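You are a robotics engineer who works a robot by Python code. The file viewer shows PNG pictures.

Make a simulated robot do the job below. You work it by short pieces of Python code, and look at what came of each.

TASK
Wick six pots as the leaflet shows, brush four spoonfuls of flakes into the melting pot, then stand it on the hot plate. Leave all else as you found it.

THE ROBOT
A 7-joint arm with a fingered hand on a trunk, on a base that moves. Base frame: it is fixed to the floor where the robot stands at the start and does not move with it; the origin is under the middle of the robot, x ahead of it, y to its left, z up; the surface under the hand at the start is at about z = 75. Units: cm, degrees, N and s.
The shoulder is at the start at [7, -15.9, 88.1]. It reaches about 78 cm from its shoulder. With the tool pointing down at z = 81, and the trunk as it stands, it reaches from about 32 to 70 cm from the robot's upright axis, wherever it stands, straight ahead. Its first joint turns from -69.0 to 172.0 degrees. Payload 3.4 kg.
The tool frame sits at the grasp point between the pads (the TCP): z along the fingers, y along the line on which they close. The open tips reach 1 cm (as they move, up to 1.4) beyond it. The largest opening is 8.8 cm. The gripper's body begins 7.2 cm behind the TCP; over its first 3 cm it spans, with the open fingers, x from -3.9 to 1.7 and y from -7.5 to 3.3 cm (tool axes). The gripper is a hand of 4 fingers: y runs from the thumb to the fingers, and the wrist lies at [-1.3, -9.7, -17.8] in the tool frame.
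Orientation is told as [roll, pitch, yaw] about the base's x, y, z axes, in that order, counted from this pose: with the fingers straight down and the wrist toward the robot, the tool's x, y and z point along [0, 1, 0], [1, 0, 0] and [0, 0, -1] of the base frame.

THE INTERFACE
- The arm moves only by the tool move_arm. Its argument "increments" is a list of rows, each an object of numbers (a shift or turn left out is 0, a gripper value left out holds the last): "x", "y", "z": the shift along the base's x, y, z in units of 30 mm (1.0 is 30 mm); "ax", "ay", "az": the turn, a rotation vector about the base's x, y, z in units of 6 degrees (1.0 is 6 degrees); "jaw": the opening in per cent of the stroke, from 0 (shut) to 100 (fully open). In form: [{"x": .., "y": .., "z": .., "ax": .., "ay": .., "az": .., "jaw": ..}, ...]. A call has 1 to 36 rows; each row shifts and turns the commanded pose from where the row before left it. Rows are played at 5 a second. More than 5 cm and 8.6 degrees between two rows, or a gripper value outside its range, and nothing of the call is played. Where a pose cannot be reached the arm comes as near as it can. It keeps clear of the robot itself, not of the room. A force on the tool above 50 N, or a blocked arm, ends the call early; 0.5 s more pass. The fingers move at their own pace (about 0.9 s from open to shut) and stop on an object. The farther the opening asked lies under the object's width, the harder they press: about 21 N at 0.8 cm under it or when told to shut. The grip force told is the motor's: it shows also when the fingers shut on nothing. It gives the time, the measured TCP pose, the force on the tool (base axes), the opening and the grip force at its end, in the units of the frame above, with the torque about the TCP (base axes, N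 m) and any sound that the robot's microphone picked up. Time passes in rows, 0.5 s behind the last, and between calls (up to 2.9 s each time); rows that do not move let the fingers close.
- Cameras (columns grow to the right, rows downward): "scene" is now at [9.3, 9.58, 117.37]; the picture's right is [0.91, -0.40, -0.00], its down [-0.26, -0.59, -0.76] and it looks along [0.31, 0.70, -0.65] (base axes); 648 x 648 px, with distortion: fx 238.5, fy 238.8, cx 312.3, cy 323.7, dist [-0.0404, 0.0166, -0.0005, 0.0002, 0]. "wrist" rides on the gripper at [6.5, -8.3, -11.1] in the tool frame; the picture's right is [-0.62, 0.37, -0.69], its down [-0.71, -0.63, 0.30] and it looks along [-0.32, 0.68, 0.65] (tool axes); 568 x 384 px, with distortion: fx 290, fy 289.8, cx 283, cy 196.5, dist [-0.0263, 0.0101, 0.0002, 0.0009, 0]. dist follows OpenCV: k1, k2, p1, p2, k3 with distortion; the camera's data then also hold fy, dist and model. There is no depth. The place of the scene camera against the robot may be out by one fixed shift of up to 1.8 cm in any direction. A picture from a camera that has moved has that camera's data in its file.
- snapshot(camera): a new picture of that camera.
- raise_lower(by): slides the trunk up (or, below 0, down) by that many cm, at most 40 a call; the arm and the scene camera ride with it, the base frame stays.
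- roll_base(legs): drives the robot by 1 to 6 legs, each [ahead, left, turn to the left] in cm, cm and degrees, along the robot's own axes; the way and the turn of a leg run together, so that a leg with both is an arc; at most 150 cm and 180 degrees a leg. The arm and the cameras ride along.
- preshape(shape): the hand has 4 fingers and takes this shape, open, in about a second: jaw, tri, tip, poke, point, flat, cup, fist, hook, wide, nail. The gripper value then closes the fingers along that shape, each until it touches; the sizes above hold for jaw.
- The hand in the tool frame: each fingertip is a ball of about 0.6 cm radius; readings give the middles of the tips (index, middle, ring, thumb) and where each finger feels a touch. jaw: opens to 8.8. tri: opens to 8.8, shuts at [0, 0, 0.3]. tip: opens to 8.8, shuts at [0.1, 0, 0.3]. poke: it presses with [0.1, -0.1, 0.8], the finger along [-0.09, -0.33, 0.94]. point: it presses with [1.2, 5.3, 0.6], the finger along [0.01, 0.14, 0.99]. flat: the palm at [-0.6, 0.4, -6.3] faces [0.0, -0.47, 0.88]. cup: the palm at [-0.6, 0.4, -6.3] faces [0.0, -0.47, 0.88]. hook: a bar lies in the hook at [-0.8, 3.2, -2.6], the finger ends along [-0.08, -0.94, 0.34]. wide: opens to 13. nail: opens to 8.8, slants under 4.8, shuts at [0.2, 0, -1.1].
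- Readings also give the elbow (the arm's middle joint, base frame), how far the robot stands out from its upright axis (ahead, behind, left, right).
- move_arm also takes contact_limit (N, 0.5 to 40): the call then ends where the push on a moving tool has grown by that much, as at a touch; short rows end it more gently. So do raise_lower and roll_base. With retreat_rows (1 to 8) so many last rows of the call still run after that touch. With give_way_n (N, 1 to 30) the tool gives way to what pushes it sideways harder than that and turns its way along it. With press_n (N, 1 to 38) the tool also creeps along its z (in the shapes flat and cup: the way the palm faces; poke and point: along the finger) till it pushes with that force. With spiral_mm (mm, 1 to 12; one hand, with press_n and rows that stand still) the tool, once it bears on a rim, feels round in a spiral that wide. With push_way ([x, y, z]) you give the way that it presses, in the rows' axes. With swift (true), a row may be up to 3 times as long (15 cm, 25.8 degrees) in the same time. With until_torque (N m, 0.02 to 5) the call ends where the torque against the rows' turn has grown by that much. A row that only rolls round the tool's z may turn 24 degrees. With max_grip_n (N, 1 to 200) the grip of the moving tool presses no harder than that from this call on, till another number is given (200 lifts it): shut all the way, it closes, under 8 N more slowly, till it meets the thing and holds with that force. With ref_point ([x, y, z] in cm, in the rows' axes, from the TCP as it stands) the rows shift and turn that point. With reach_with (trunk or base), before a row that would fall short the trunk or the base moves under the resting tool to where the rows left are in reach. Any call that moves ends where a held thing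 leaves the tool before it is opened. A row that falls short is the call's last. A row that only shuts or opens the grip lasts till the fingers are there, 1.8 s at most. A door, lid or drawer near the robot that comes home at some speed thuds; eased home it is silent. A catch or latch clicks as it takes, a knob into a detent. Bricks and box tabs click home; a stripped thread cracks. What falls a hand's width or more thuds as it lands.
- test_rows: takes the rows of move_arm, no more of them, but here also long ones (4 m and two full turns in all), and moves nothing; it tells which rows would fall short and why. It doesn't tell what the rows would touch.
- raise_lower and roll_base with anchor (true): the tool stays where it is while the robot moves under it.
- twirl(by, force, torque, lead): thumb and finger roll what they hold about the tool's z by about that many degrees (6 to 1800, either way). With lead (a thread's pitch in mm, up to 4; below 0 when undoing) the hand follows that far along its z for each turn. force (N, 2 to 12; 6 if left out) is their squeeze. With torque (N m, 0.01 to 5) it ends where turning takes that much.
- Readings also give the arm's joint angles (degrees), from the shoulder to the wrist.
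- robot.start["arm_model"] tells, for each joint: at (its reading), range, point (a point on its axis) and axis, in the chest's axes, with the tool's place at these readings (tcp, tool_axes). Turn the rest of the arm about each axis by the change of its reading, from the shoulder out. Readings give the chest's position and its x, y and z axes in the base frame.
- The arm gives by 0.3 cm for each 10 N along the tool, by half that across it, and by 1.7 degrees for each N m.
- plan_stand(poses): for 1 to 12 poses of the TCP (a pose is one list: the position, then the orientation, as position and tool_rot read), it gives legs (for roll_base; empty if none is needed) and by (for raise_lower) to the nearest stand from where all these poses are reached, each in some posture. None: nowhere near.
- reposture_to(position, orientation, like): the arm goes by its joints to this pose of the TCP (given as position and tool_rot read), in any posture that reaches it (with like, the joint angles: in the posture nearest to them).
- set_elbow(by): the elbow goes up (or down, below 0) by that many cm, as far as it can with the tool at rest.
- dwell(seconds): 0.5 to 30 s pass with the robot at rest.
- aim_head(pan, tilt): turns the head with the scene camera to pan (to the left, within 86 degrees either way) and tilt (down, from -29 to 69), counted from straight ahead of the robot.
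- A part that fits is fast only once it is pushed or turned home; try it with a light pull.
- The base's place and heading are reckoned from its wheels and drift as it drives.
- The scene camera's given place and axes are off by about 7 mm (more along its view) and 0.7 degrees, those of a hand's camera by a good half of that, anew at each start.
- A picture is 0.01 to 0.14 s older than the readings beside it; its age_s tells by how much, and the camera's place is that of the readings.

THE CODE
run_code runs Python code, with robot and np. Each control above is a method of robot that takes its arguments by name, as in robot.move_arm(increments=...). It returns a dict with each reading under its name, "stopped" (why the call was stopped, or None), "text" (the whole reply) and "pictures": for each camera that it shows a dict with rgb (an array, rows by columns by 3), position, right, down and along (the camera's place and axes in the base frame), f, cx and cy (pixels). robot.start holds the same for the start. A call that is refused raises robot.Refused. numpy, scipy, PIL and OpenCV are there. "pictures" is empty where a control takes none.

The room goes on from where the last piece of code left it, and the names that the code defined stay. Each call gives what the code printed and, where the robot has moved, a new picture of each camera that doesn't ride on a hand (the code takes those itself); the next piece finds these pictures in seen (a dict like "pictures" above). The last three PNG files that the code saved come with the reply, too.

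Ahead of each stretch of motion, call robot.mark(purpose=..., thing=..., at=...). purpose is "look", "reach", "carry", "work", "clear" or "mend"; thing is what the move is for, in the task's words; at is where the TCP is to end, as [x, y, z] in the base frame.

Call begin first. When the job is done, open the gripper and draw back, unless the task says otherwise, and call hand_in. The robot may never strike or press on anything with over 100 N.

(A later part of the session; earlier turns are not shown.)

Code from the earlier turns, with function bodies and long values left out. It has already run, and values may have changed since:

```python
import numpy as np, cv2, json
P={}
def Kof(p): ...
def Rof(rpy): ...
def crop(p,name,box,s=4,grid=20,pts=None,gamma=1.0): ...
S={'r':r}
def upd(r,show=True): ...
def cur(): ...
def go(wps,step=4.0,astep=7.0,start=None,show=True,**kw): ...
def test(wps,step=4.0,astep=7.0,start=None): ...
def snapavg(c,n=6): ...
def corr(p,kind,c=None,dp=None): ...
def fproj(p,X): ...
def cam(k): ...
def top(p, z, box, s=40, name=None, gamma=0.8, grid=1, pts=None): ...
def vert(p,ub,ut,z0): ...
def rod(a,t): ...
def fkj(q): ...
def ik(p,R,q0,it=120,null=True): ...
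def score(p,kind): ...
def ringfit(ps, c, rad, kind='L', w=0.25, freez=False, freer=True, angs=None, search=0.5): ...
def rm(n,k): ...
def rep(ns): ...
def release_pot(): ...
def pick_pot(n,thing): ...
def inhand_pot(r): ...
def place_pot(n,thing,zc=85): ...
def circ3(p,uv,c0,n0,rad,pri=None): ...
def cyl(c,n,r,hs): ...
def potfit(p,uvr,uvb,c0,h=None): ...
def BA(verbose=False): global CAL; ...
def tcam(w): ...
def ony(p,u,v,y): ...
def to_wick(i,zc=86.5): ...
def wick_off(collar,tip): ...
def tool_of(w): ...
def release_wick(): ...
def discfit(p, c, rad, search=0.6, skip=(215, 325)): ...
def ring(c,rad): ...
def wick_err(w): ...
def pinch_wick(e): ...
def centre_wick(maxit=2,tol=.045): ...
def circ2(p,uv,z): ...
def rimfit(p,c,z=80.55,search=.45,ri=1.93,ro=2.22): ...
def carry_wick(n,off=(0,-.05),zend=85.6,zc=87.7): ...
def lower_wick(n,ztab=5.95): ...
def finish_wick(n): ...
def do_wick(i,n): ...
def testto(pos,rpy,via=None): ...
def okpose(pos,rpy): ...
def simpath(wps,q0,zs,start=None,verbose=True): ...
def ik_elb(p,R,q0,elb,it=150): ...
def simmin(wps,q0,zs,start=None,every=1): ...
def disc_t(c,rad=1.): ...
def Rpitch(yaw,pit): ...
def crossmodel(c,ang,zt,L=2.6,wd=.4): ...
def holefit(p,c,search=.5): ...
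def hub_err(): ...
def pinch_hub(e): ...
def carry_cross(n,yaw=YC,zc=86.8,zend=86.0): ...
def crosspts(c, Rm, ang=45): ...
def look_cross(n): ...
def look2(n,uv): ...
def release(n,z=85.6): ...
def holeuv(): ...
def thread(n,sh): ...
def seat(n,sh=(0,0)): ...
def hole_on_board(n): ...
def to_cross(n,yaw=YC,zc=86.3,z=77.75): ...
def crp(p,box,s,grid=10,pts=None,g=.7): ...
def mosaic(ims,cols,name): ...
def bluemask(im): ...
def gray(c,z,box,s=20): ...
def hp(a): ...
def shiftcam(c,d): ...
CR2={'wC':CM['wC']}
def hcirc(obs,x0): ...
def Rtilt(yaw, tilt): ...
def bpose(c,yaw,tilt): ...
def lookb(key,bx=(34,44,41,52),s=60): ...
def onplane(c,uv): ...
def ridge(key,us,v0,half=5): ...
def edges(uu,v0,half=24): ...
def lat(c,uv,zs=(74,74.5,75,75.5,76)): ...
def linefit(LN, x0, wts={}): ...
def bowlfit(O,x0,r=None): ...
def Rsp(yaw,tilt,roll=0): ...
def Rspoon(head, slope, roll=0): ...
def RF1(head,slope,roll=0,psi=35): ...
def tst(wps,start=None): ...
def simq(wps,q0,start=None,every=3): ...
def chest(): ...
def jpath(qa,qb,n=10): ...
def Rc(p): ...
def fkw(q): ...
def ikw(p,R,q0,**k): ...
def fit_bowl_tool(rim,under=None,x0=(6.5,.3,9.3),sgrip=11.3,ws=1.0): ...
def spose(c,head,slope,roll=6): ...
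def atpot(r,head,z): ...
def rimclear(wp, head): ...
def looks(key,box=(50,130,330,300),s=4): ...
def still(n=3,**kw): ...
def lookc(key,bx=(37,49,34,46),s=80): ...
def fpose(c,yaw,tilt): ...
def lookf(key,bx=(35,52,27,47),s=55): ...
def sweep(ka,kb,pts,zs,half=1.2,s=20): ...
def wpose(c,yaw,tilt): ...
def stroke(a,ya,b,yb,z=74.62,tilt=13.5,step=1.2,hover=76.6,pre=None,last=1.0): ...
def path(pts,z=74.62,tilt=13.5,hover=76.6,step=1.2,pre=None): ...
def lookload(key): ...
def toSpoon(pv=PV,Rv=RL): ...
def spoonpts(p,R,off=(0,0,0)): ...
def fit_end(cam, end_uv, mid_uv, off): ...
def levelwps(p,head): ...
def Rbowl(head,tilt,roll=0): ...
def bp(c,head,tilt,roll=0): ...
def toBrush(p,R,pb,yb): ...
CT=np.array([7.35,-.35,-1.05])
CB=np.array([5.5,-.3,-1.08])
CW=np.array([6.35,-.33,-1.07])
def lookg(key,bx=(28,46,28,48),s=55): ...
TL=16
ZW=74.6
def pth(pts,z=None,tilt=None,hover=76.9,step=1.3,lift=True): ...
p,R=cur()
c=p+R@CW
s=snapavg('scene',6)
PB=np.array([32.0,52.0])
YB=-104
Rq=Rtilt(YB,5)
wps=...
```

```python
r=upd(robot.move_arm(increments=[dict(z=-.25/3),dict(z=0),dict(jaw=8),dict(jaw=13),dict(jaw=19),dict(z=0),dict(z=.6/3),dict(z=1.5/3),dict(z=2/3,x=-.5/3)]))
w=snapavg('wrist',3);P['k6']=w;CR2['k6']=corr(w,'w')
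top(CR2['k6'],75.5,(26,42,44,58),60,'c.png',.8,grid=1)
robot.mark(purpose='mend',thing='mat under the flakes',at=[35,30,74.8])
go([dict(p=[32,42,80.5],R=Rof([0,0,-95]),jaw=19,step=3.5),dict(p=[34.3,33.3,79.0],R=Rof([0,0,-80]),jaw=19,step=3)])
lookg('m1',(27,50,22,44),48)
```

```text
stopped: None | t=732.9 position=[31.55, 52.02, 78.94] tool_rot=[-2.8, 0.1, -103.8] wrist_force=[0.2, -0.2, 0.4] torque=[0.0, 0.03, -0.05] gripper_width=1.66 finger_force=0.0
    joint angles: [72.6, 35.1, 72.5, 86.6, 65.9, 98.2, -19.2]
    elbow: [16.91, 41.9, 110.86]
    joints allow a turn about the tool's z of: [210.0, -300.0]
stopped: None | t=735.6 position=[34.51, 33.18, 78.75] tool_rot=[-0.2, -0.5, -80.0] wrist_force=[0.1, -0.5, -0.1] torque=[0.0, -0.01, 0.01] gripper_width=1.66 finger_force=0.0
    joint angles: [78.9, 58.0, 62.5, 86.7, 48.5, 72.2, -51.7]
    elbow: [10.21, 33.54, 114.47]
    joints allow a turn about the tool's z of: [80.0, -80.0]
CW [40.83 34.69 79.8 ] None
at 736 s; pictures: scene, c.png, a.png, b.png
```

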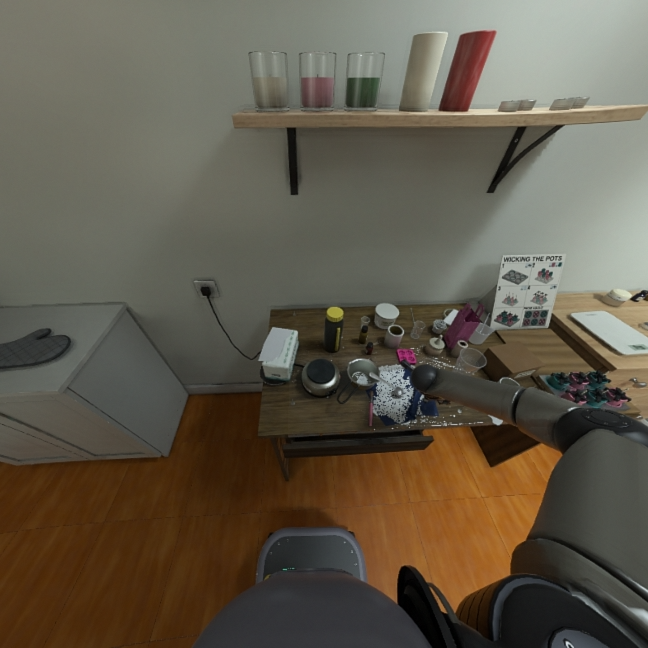

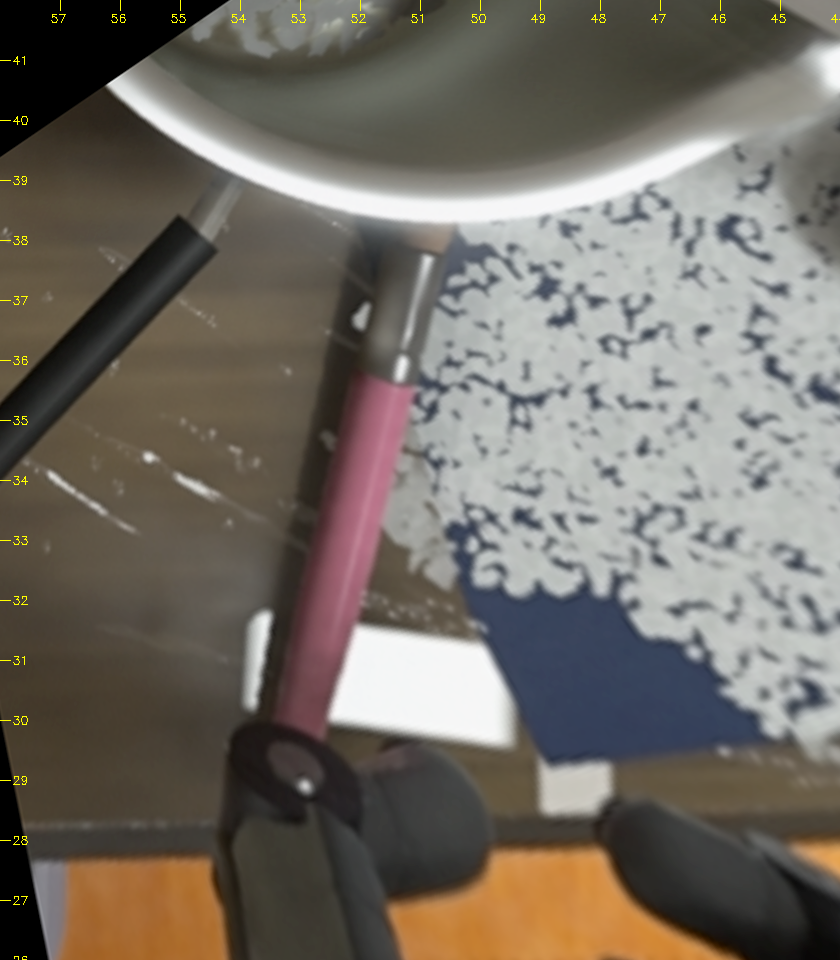

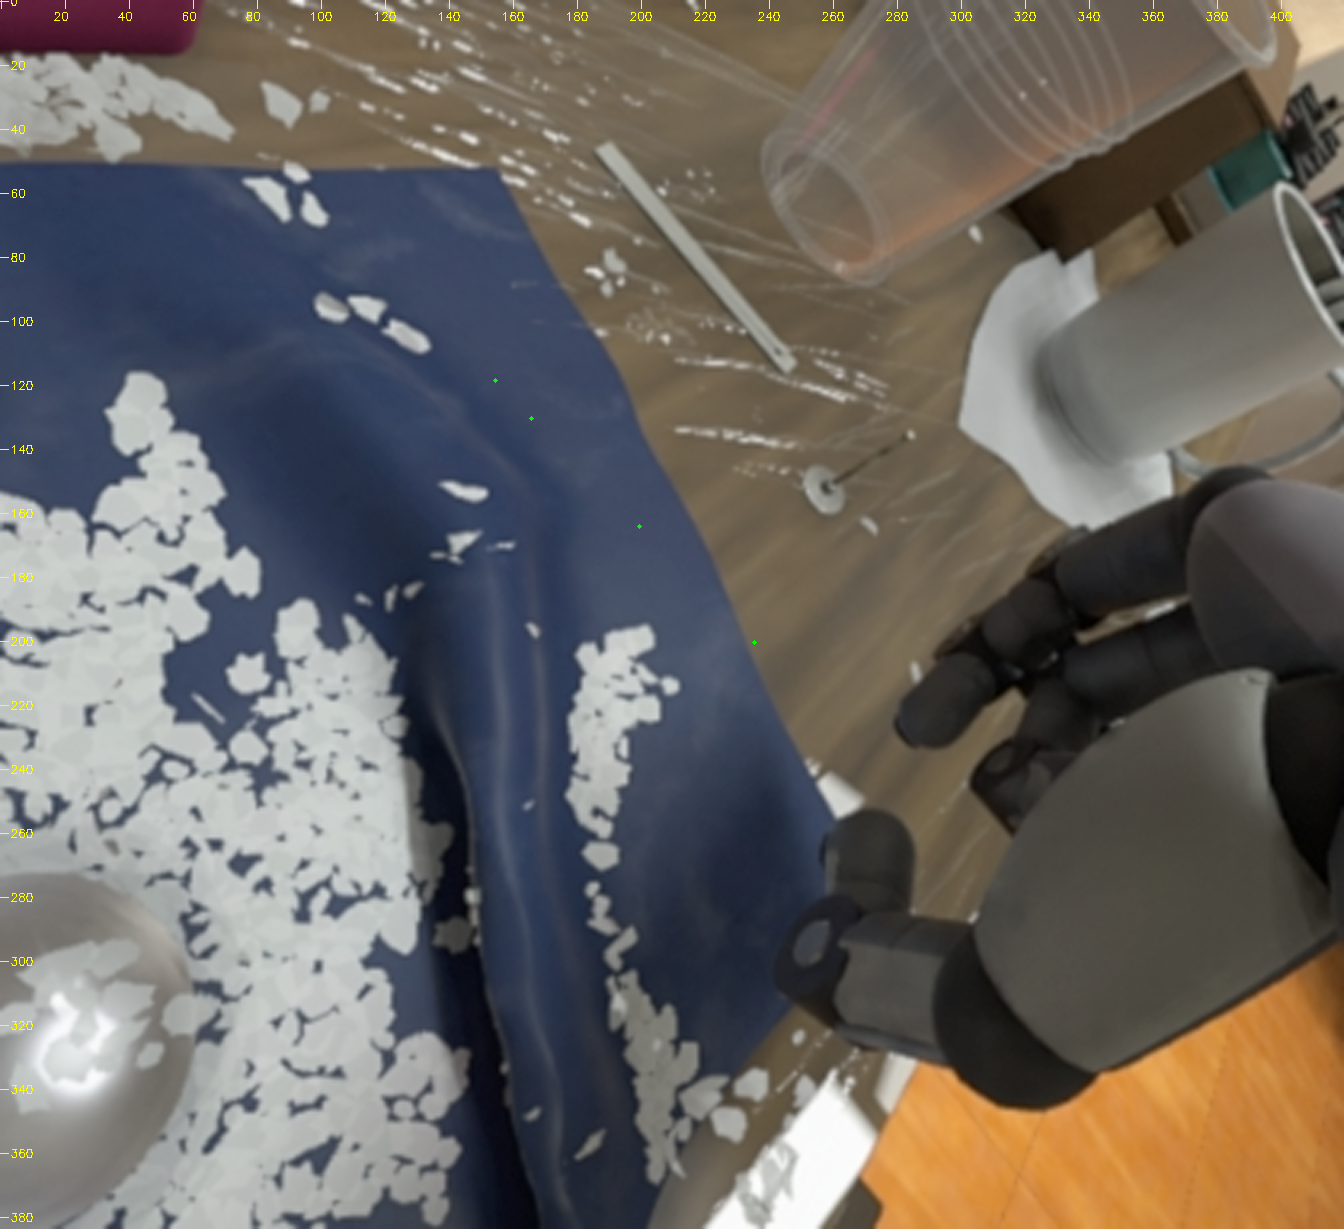

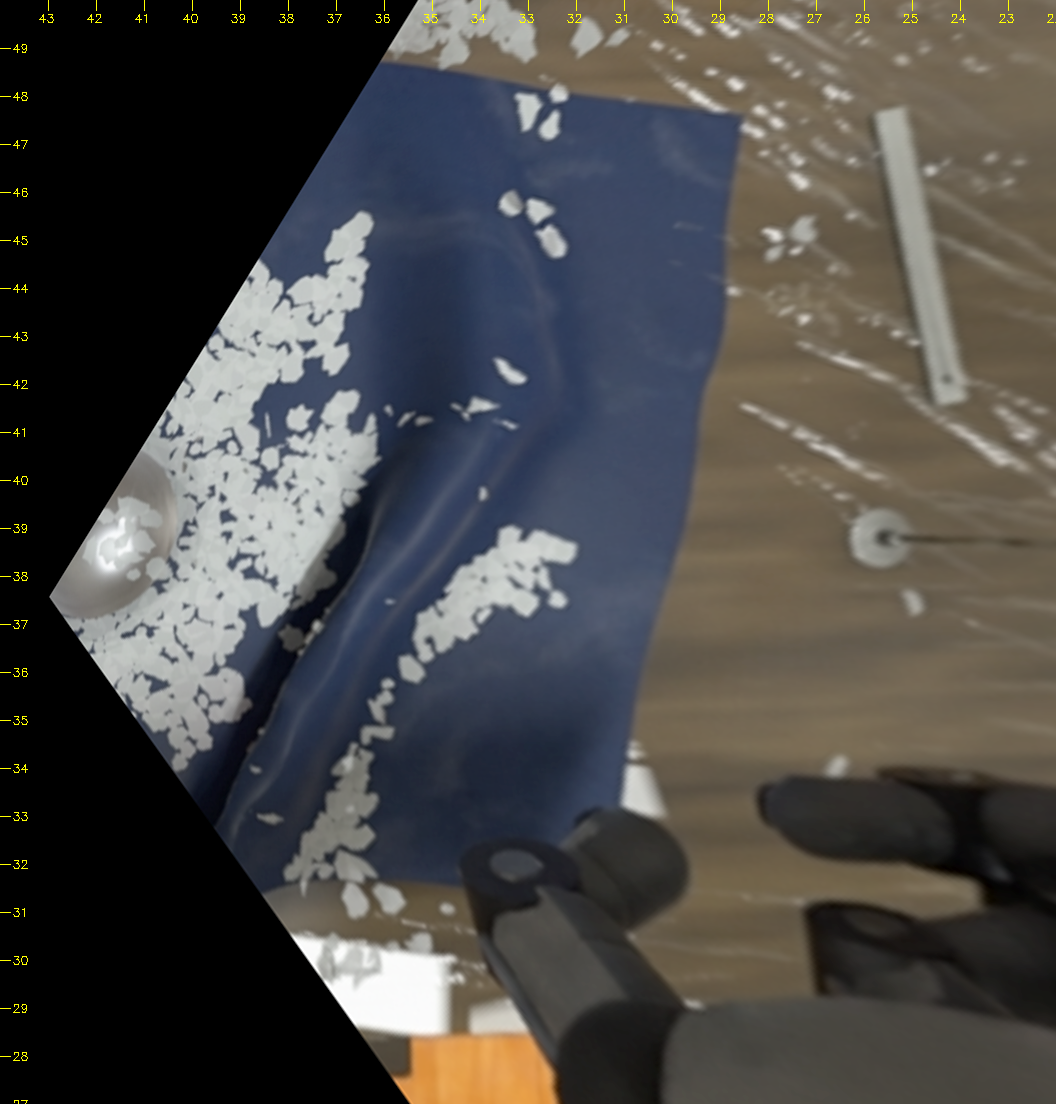

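```python
import inspect, time
P['n1']=snapavg('wrist',6); P['n1s']=snapavg('scene',6)
print(P['n1'].keys())
from PIL import Image
Image.fromarray(np.clip(P['n1']['rgb'],0,255).astype('uint8')).resize((1136,768),Image.LANCZOS).save('a.png')
Image.fromarray(np.clip(P['n1s']['rgb'],0,255).astype('uint8')).resize((1296,1296),Image.LANCZOS).save('b.png')
```

```text
dict_keys(['position', 'right', 'down', 'along', 'f', 'cx', 'cy', 'fy', 'dist', 'model', 'age_s', 'rgb'])
at 741 s; pictures: a.png, b.png
```

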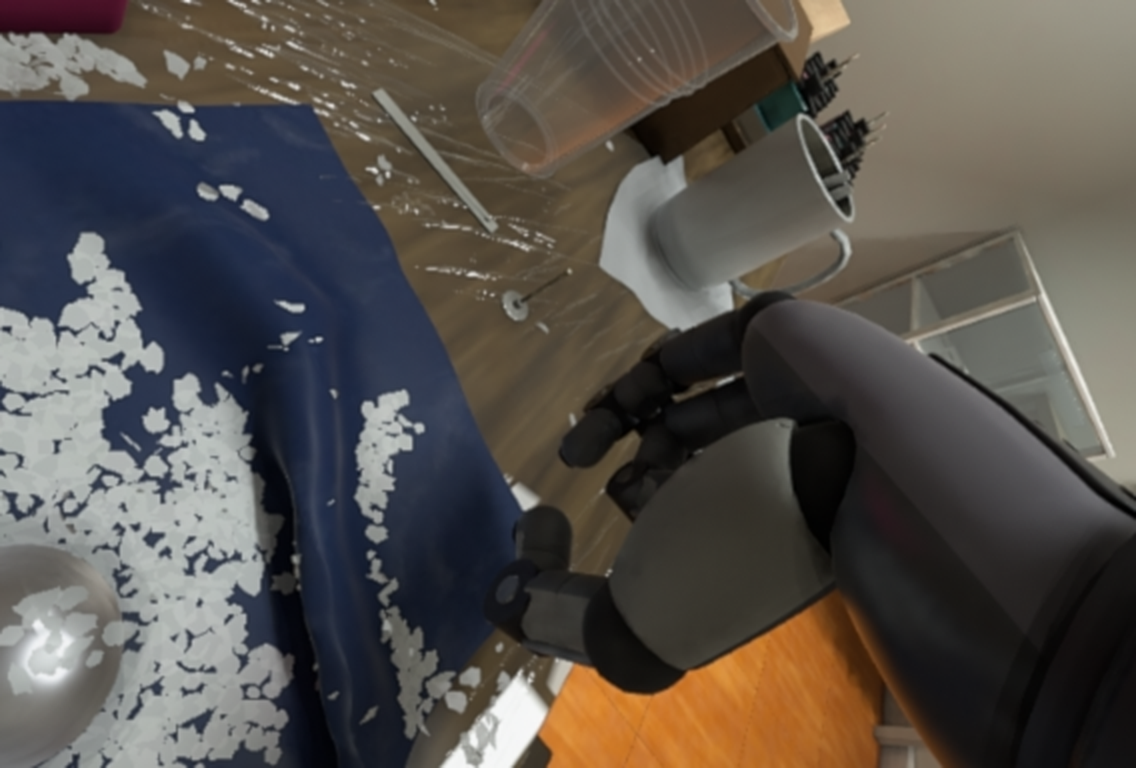

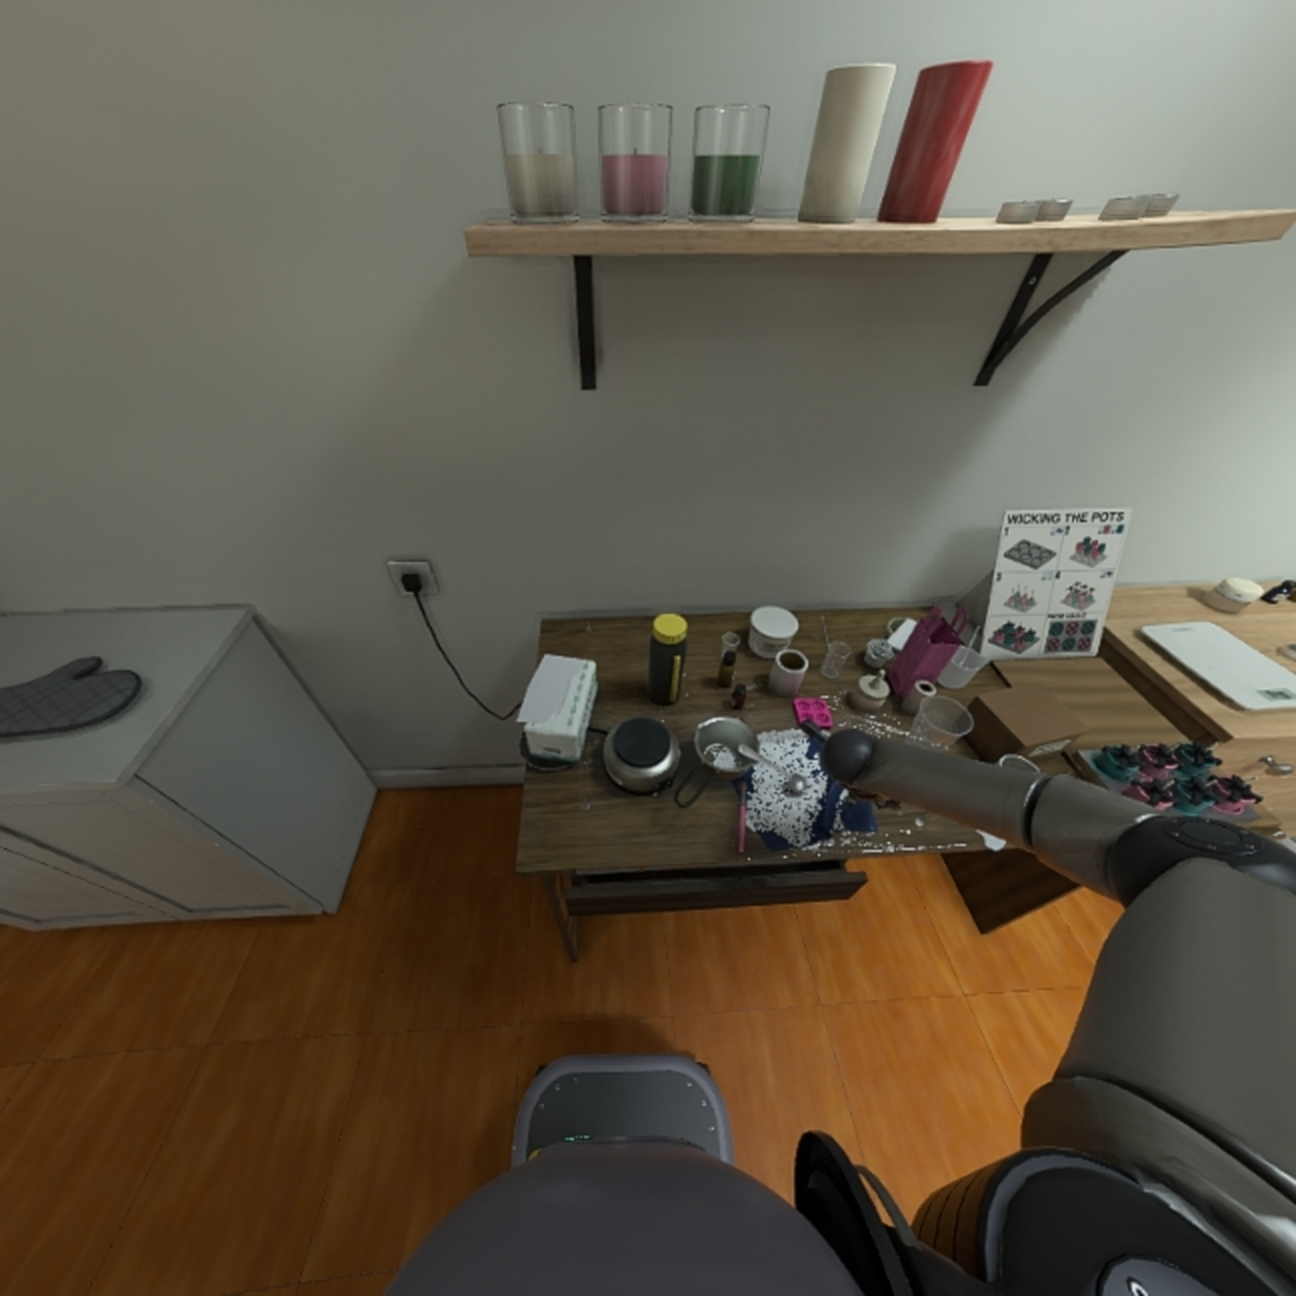

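```python
CR2['n1']=corr(P['n1'],'w');CR2['n1s']=corr(P['n1s'],'s')
p,R=cur()
tips=[p+R@np.array(t) for t in S['r']['fingertips']]
print(np.round(tips,2))
top(CR2['n1'],75.15,(26,52,20,46),40,'a.png',.7,pts=[t[:2] for t in (tips[0],tips[3])])
top(CR2['n1s'],75.15,(26,54,20,58),28,'b.png',.7,pts=[t[:2] for t in (tips[0],tips[3])])
```

```text
[[34.92 31.8  79.72]
 [33.74 33.3  82.78]
 [32.32 33.49 83.41]
 [34.4  34.69 79.97]]
at 741 s; pictures: a.png, b.png
```

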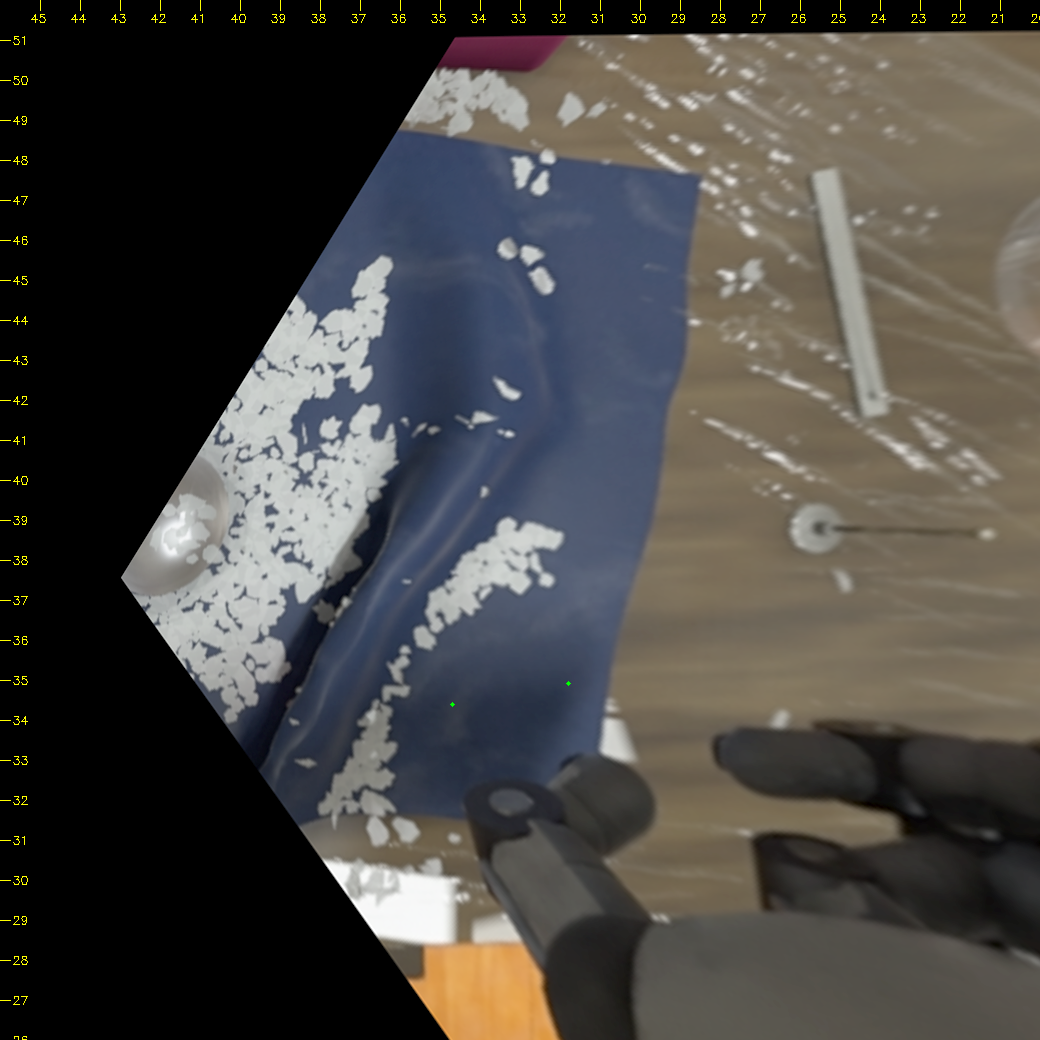

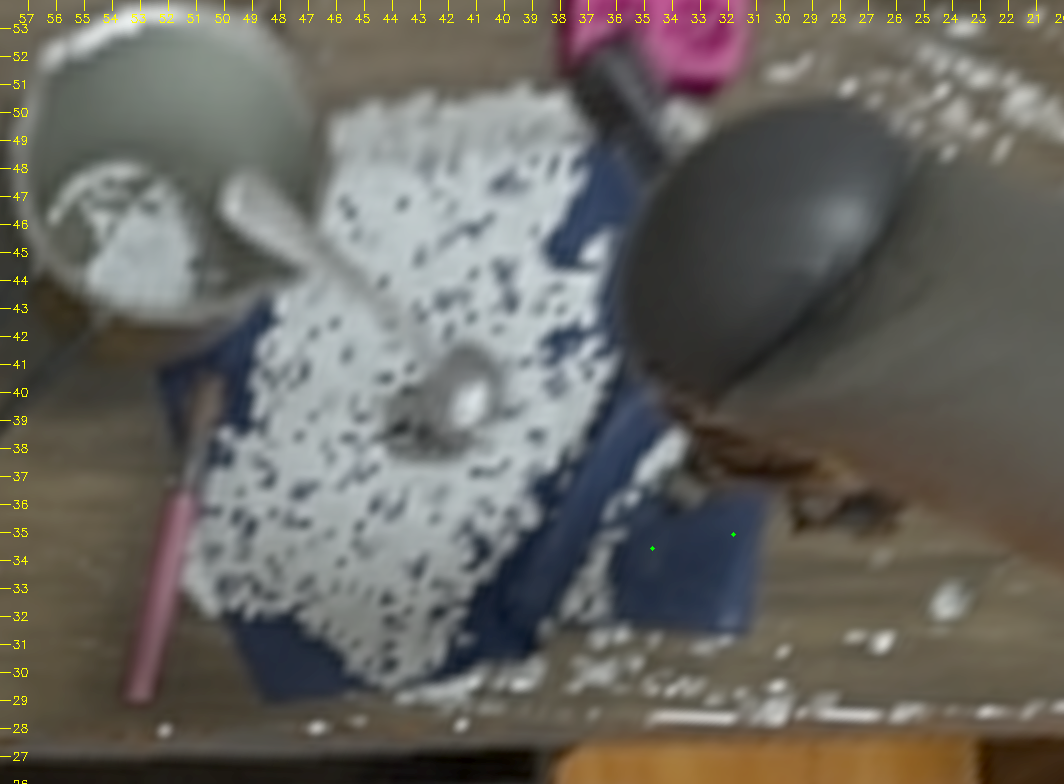

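```python
robot.mark(purpose='mend',thing='mat under the flakes (pull the fold flat)',at=[35.9,30.3,74.65])
Rm_=Rof([0,0,-80])
go([dict(p=[34.9,33.6,75.6],R=Rm_,jaw=8,step=1.7),dict(p=[34.9,33.6,74.75],R=Rm_,jaw=8,step=.5)],show=False)
print(S['r']['position'],S['r']['wrist_force'],S['r'].get('touch'))
rows=[dict(x=0)]*3+[dict(x=.9/3/6,y=-3.0/3/6)]*6
r=upd(robot.move_arm(increments=rows,press_n=2),True)
P['n2']=snapavg('wrist',4);CR2['n2']=corr(P['n2'],'w')
crop(P['n2'],'a.png',(0,0,568,384),2,50,None,.8)
P['n2s']=snapavg('scene',4);CR2['n2s']=corr(P['n2s'],'s')
top(CR2['n2s'],75.15,(26,54,20,58),28,'b.png',.7);
```

```text
[34.81, 33.87, 74.89] [0.0, 0.1, -0.9] None
stopped: None | t=745.0 position=[35.7, 30.79, 74.58] tool_rot=[0.4, 0.2, -80.0] wrist_force=[-0.5, 0.8, 3.3] torque=[-0.05, 0.02, -0.02] gripper_width=0.7 finger_force=0.0
    joint angles: [73.6, 52.7, 61.1, 73.1, 50.4, 62.4, -53.6]
    elbow: [11.7, 35.07, 112.53]
    joints allow a turn about the tool's z of: [50.0, -130.0]
at 747 s; pictures: scene, a.png, b.png
```

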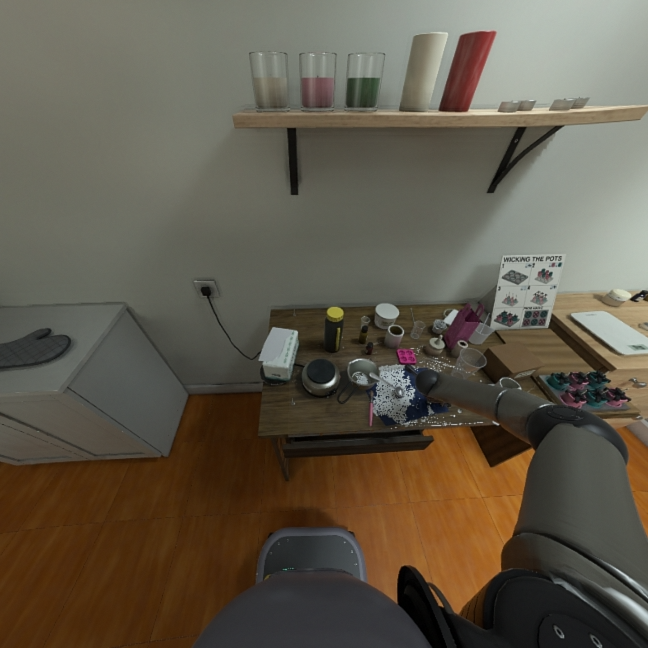

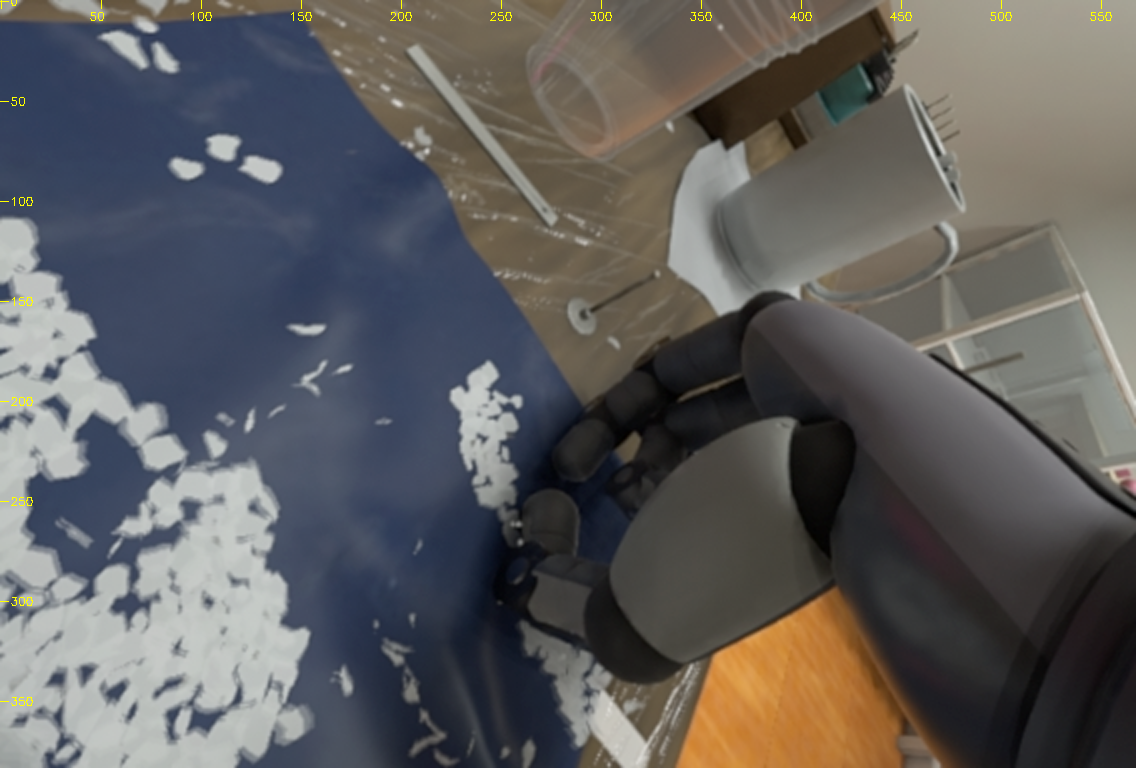

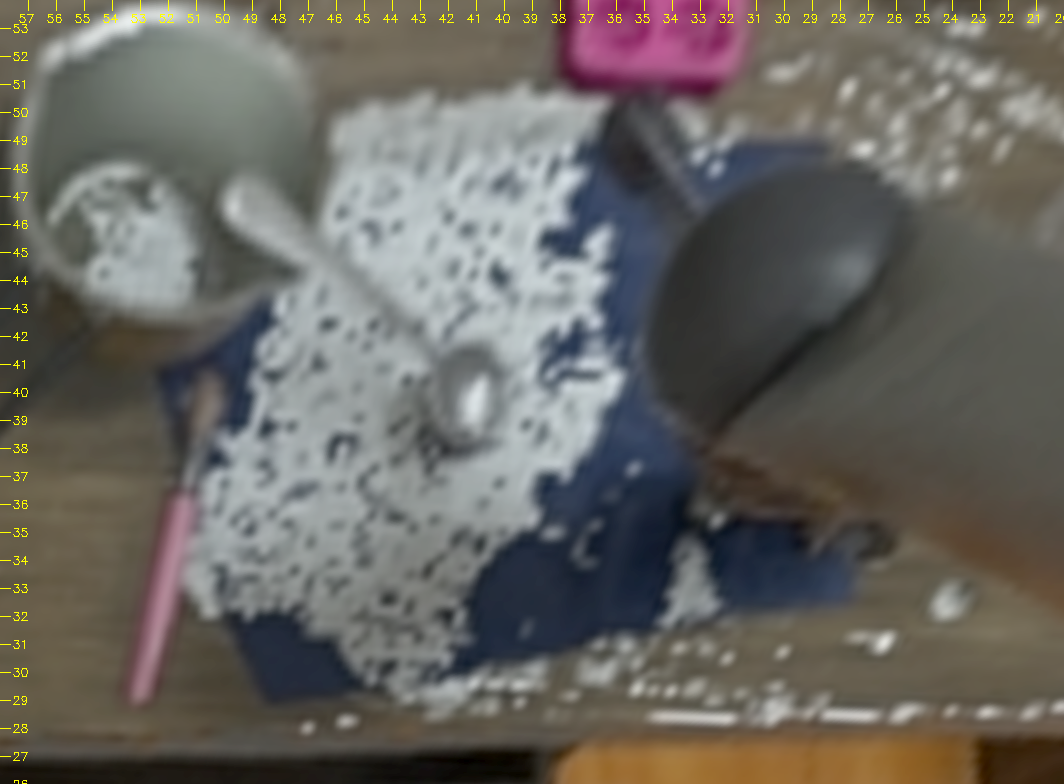

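```python
t0=time.time()
robot.mark(purpose='reach',thing='brush',at=[32.5,52.2,74.7])
p,R=cur()
Rb=Rof([0,0,-104])
wps=[dict(p=p+[.05,-.3,.05],R=R,jaw=8),dict(p=p+[.05,-.3,1.2],R=R,jaw=8,step=.7),dict(p=[34.8,34,79.3],R=Rof([0,0,-84]),jaw=22,step=2.5),dict(p=[32.8,48.5,79.8],R=Rof([0,0,-101]),jaw=22,step=3.6),dict(p=[32.5,52.2,77.8],R=Rb,jaw=22,step=2.2)]
test(wps)
go(wps)
P['n3']=snapavg('wrist',4);CR2['n3']=corr(P['n3'],'w')
p,R=cur();tips=[p+R@np.array(t) for t in S['r']['fingertips']]
crop(P['n3'],'a.png',(0,0,568,384),2.2,50,None,.8)
top(CR2['n3'],75.35,(27,45,38,58),55,'b.png',.7,pts=[t[:2] for t in (tips[0],tips[3],p)]);print(time.time()-t0)
```

```text
13 every row is in reach
fingertips at the last pose, as now bent (base frame): [[32.6, 51.1, 78.7], [31.9, 52.6, 81.6], [30.7, 53.3, 82.4], [33.0, 53.1, 78.9]]
stopped: None | t=750.3 position=[32.7, 52.24, 77.65] tool_rot=[-0.2, -0.1, -103.7] wrist_force=[0.1, -0.6, -0.6] torque=[0.01, 0.02, 0.01] gripper_width=1.84 finger_force=0.1
    joint angles: [74.1, 32.6, 68.3, 84.2, 66.2, 94.5, -16.9]
    elbow: [17.66, 42.94, 110.87]
    joints allow a turn about the tool's z of: [200.0, -300.0]
130.16224241256714
at 751 s; pictures: scene, a.png, b.png
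```

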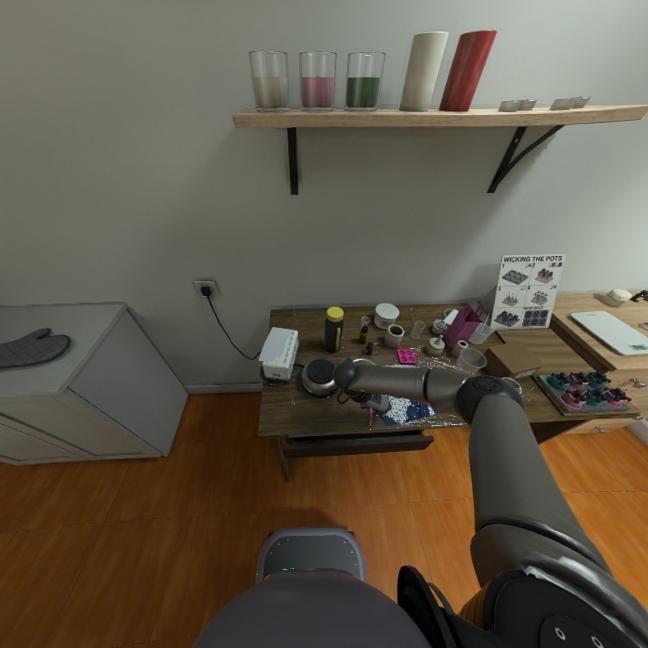

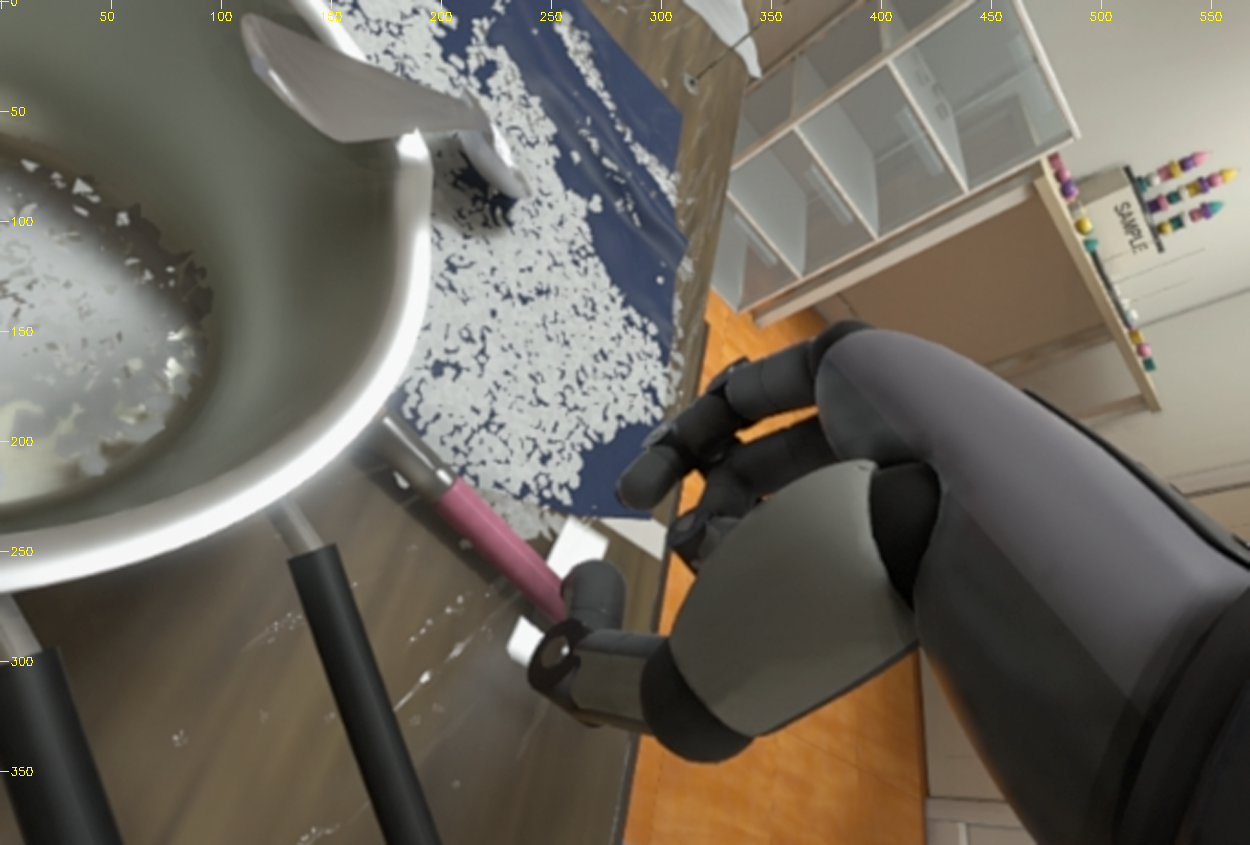

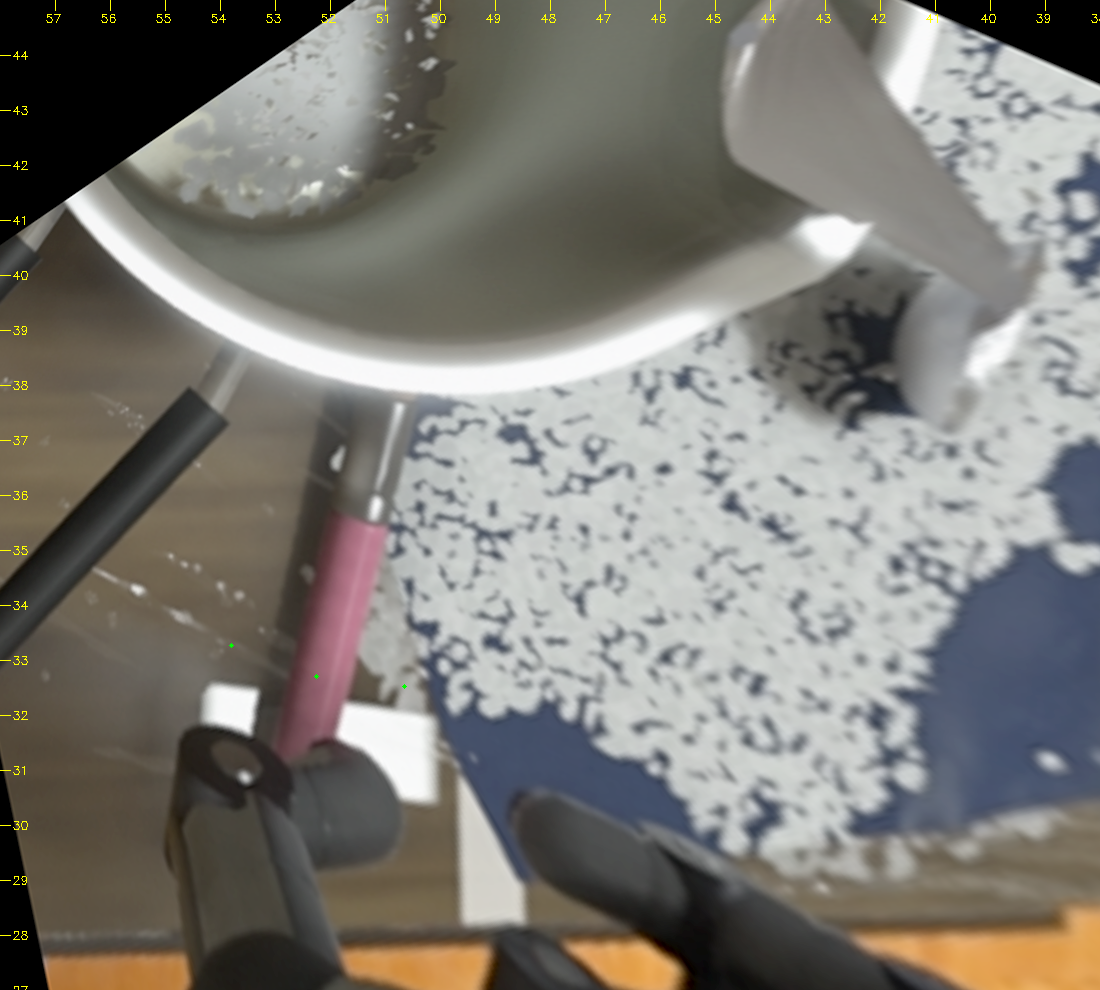

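```python
t0=time.time()
p,R=cur()
go([dict(p=[32.35,52.34,75.4],R=Rb,jaw=20,step=1.2),dict(p=[32.35,52.34,74.65],R=Rb,jaw=20,step=.4)],show=False)
print(S['r']['position'],S['r']['wrist_force'])
r=upd(robot.move_arm(increments=[dict(x=0),dict(x=0),dict(x=0),dict(jaw=0)],press_n=4,max_grip_n=7),True)
print(r.get('touch'),r['fingertips'])
P['n4']=snapavg('wrist',1);w=P['n4']
crop(w,'a.png',(100,120,400,384),4,20,fproj(tcam(w),np.array([CT,CT+[.6,0,0],CB,[3.3,-.25,-1.1]])),.8);print(time.time()-t0)
```

```text
[32.25, 52.14, 74.71] [0.0, 0.4, -0.5]
stopped: None | t=756.8 position=[32.27, 52.18, 74.35] tool_rot=[-0.1, -0.1, -104.2] wrist_force=[0.3, -0.7, 2.6] torque=[0.0, -0.03, 0.01] gripper_width=0.86 finger_force=7.0
    mean force: [-0.37, -0.55, 2.52]
    touch: [[0.58, 0.93, -0.72], -, -, [0.22, -0.89, -0.86]]
    joint angles: [70.6, 29.9, 67.0, 78.9, 65.2, 90.9, -16.6]
    elbow: [17.56, 44.21, 109.64]
    joints allow a turn about the tool's z of: [200.0, -300.0]
[[0.58, 0.93, -0.72], None, None, [0.22, -0.89, -0.86]] [[0.38, 0.82, -1.11], [-0.68, -0.35, -3.96], [-2.11, -0.59, -4.7], [0.25, -1.17, -1.26]]
123.95504212379456
at 757 s; pictures: scene, a.png
```

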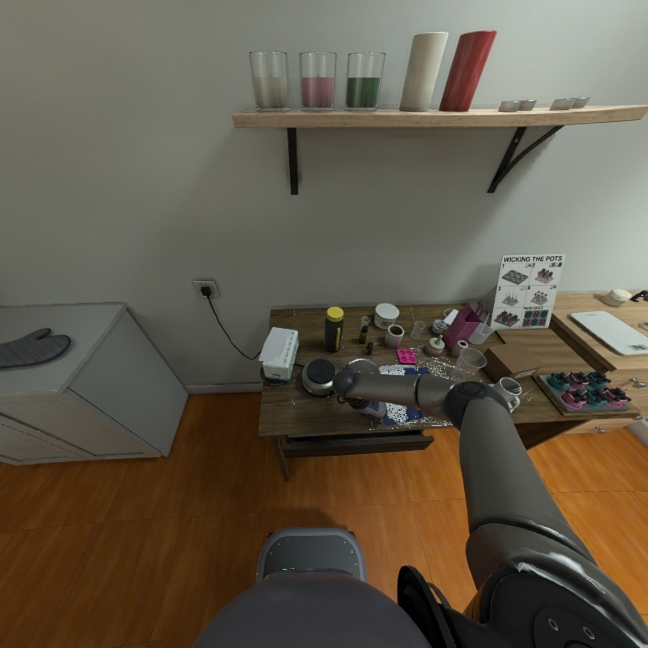

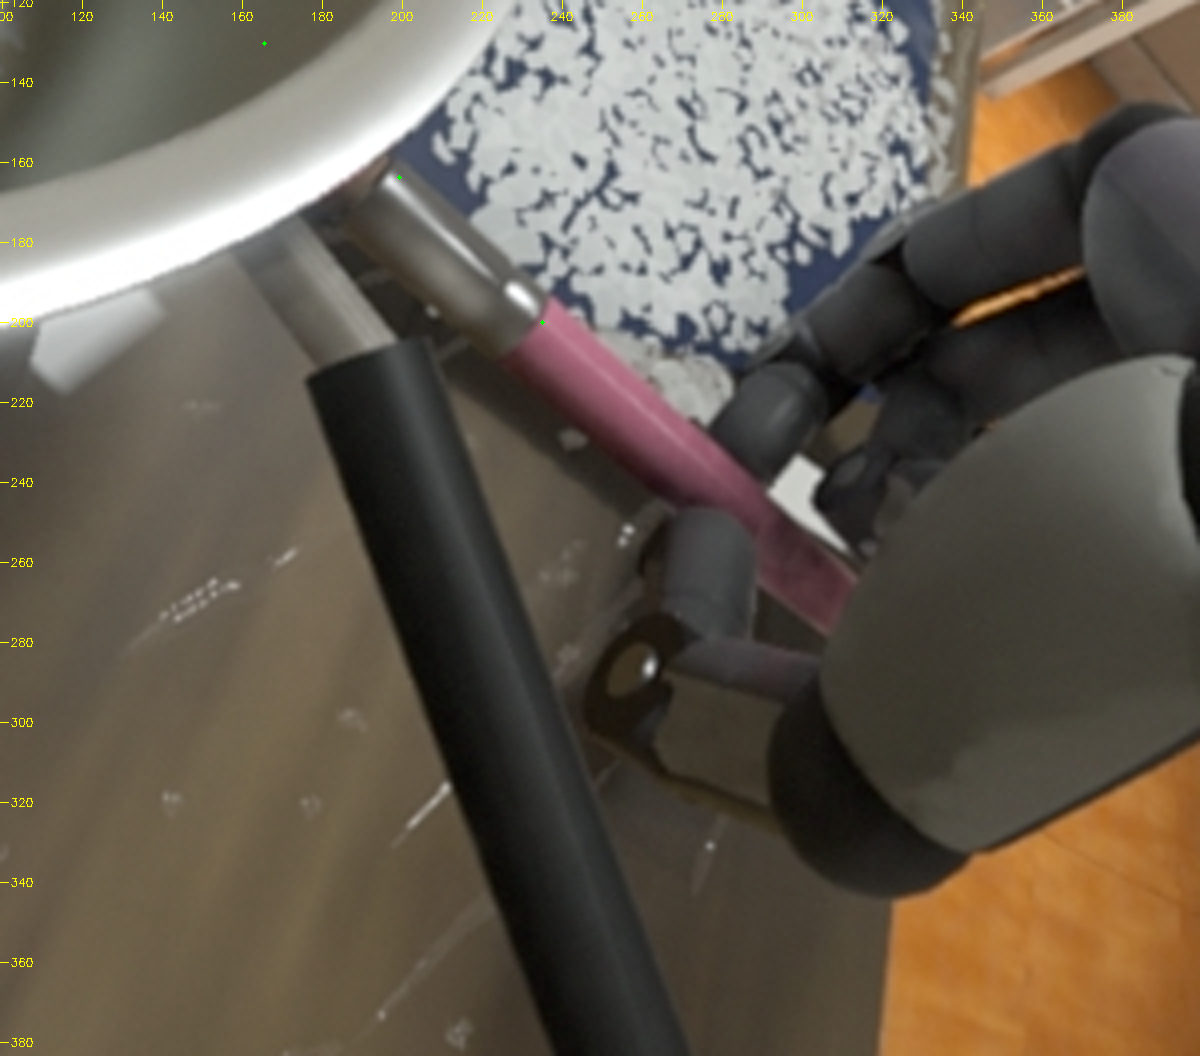

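```python
t0=time.time()
robot.mark(purpose='carry',thing='brush',at=[31.2,38,77.3])
p,R=cur()
wps=[dict(p=p+[0,0,1.4],R=R,step=.7),dict(p=[30.8,50.6,78.2],R=R,step=1.8),dict(p=[30.7,42,78.6],R=Rof([0,0,-108]),step=3),dict(**wpose([37.0,35.4,77.2],-110,12),step=2.4)]
print(wps[-1]['p'])
go(wps)
def lookg(key,bx=(28,46,28,48),s=55,n=1):
    w=snapavg('wrist',n);P[key]=w;CR2[key]=corr(w,'w');pt,Rt=tool_of(w);print('CW',pt+Rt@CW,S['r'].get('touch'))
    crop(w,'a.png',(0,0,420,384),3.0,20,fproj(tcam(w),np.array([CT,CT+[.6,0,0],CB,[3.3,-.25,-1.1]])),.8)
    top(CR2[key],75.2,bx,s,'b.png',.8,grid=1)
lookg('n5');print(time.time()-t0)
```

```text
[np.float64(30.84143033180026), np.float64(37.29035737996233), np.float64(77.4736213039076)]
stopped: None | t=760.1 position=[30.81, 37.32, 77.4] tool_rot=[-11.7, 0.1, -110.1] wrist_force=[0.2, -0.3, 0.0] torque=[0.0, 0.02, 0.0] gripper_width=0.5 finger_force=7.0
    touch: [[0.39, 0.38, -1.04], -, -, [0.16, -0.57, -1.1]]
    joint angles: [75.4, 46.4, 65.8, 72.9, 73.5, 89.1, -40.6]
    elbow: [14.24, 37.35, 112.22]
    joints allow a turn about the tool's z of: [50.0, -110.0]
CW [36.97 35.33 77.09] [[0.39, 0.38, -1.04], None, None, [0.16, -0.57, -1.1]]
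60.25458788871765
at 760 s; pictures: scene, a.png, b.png
```

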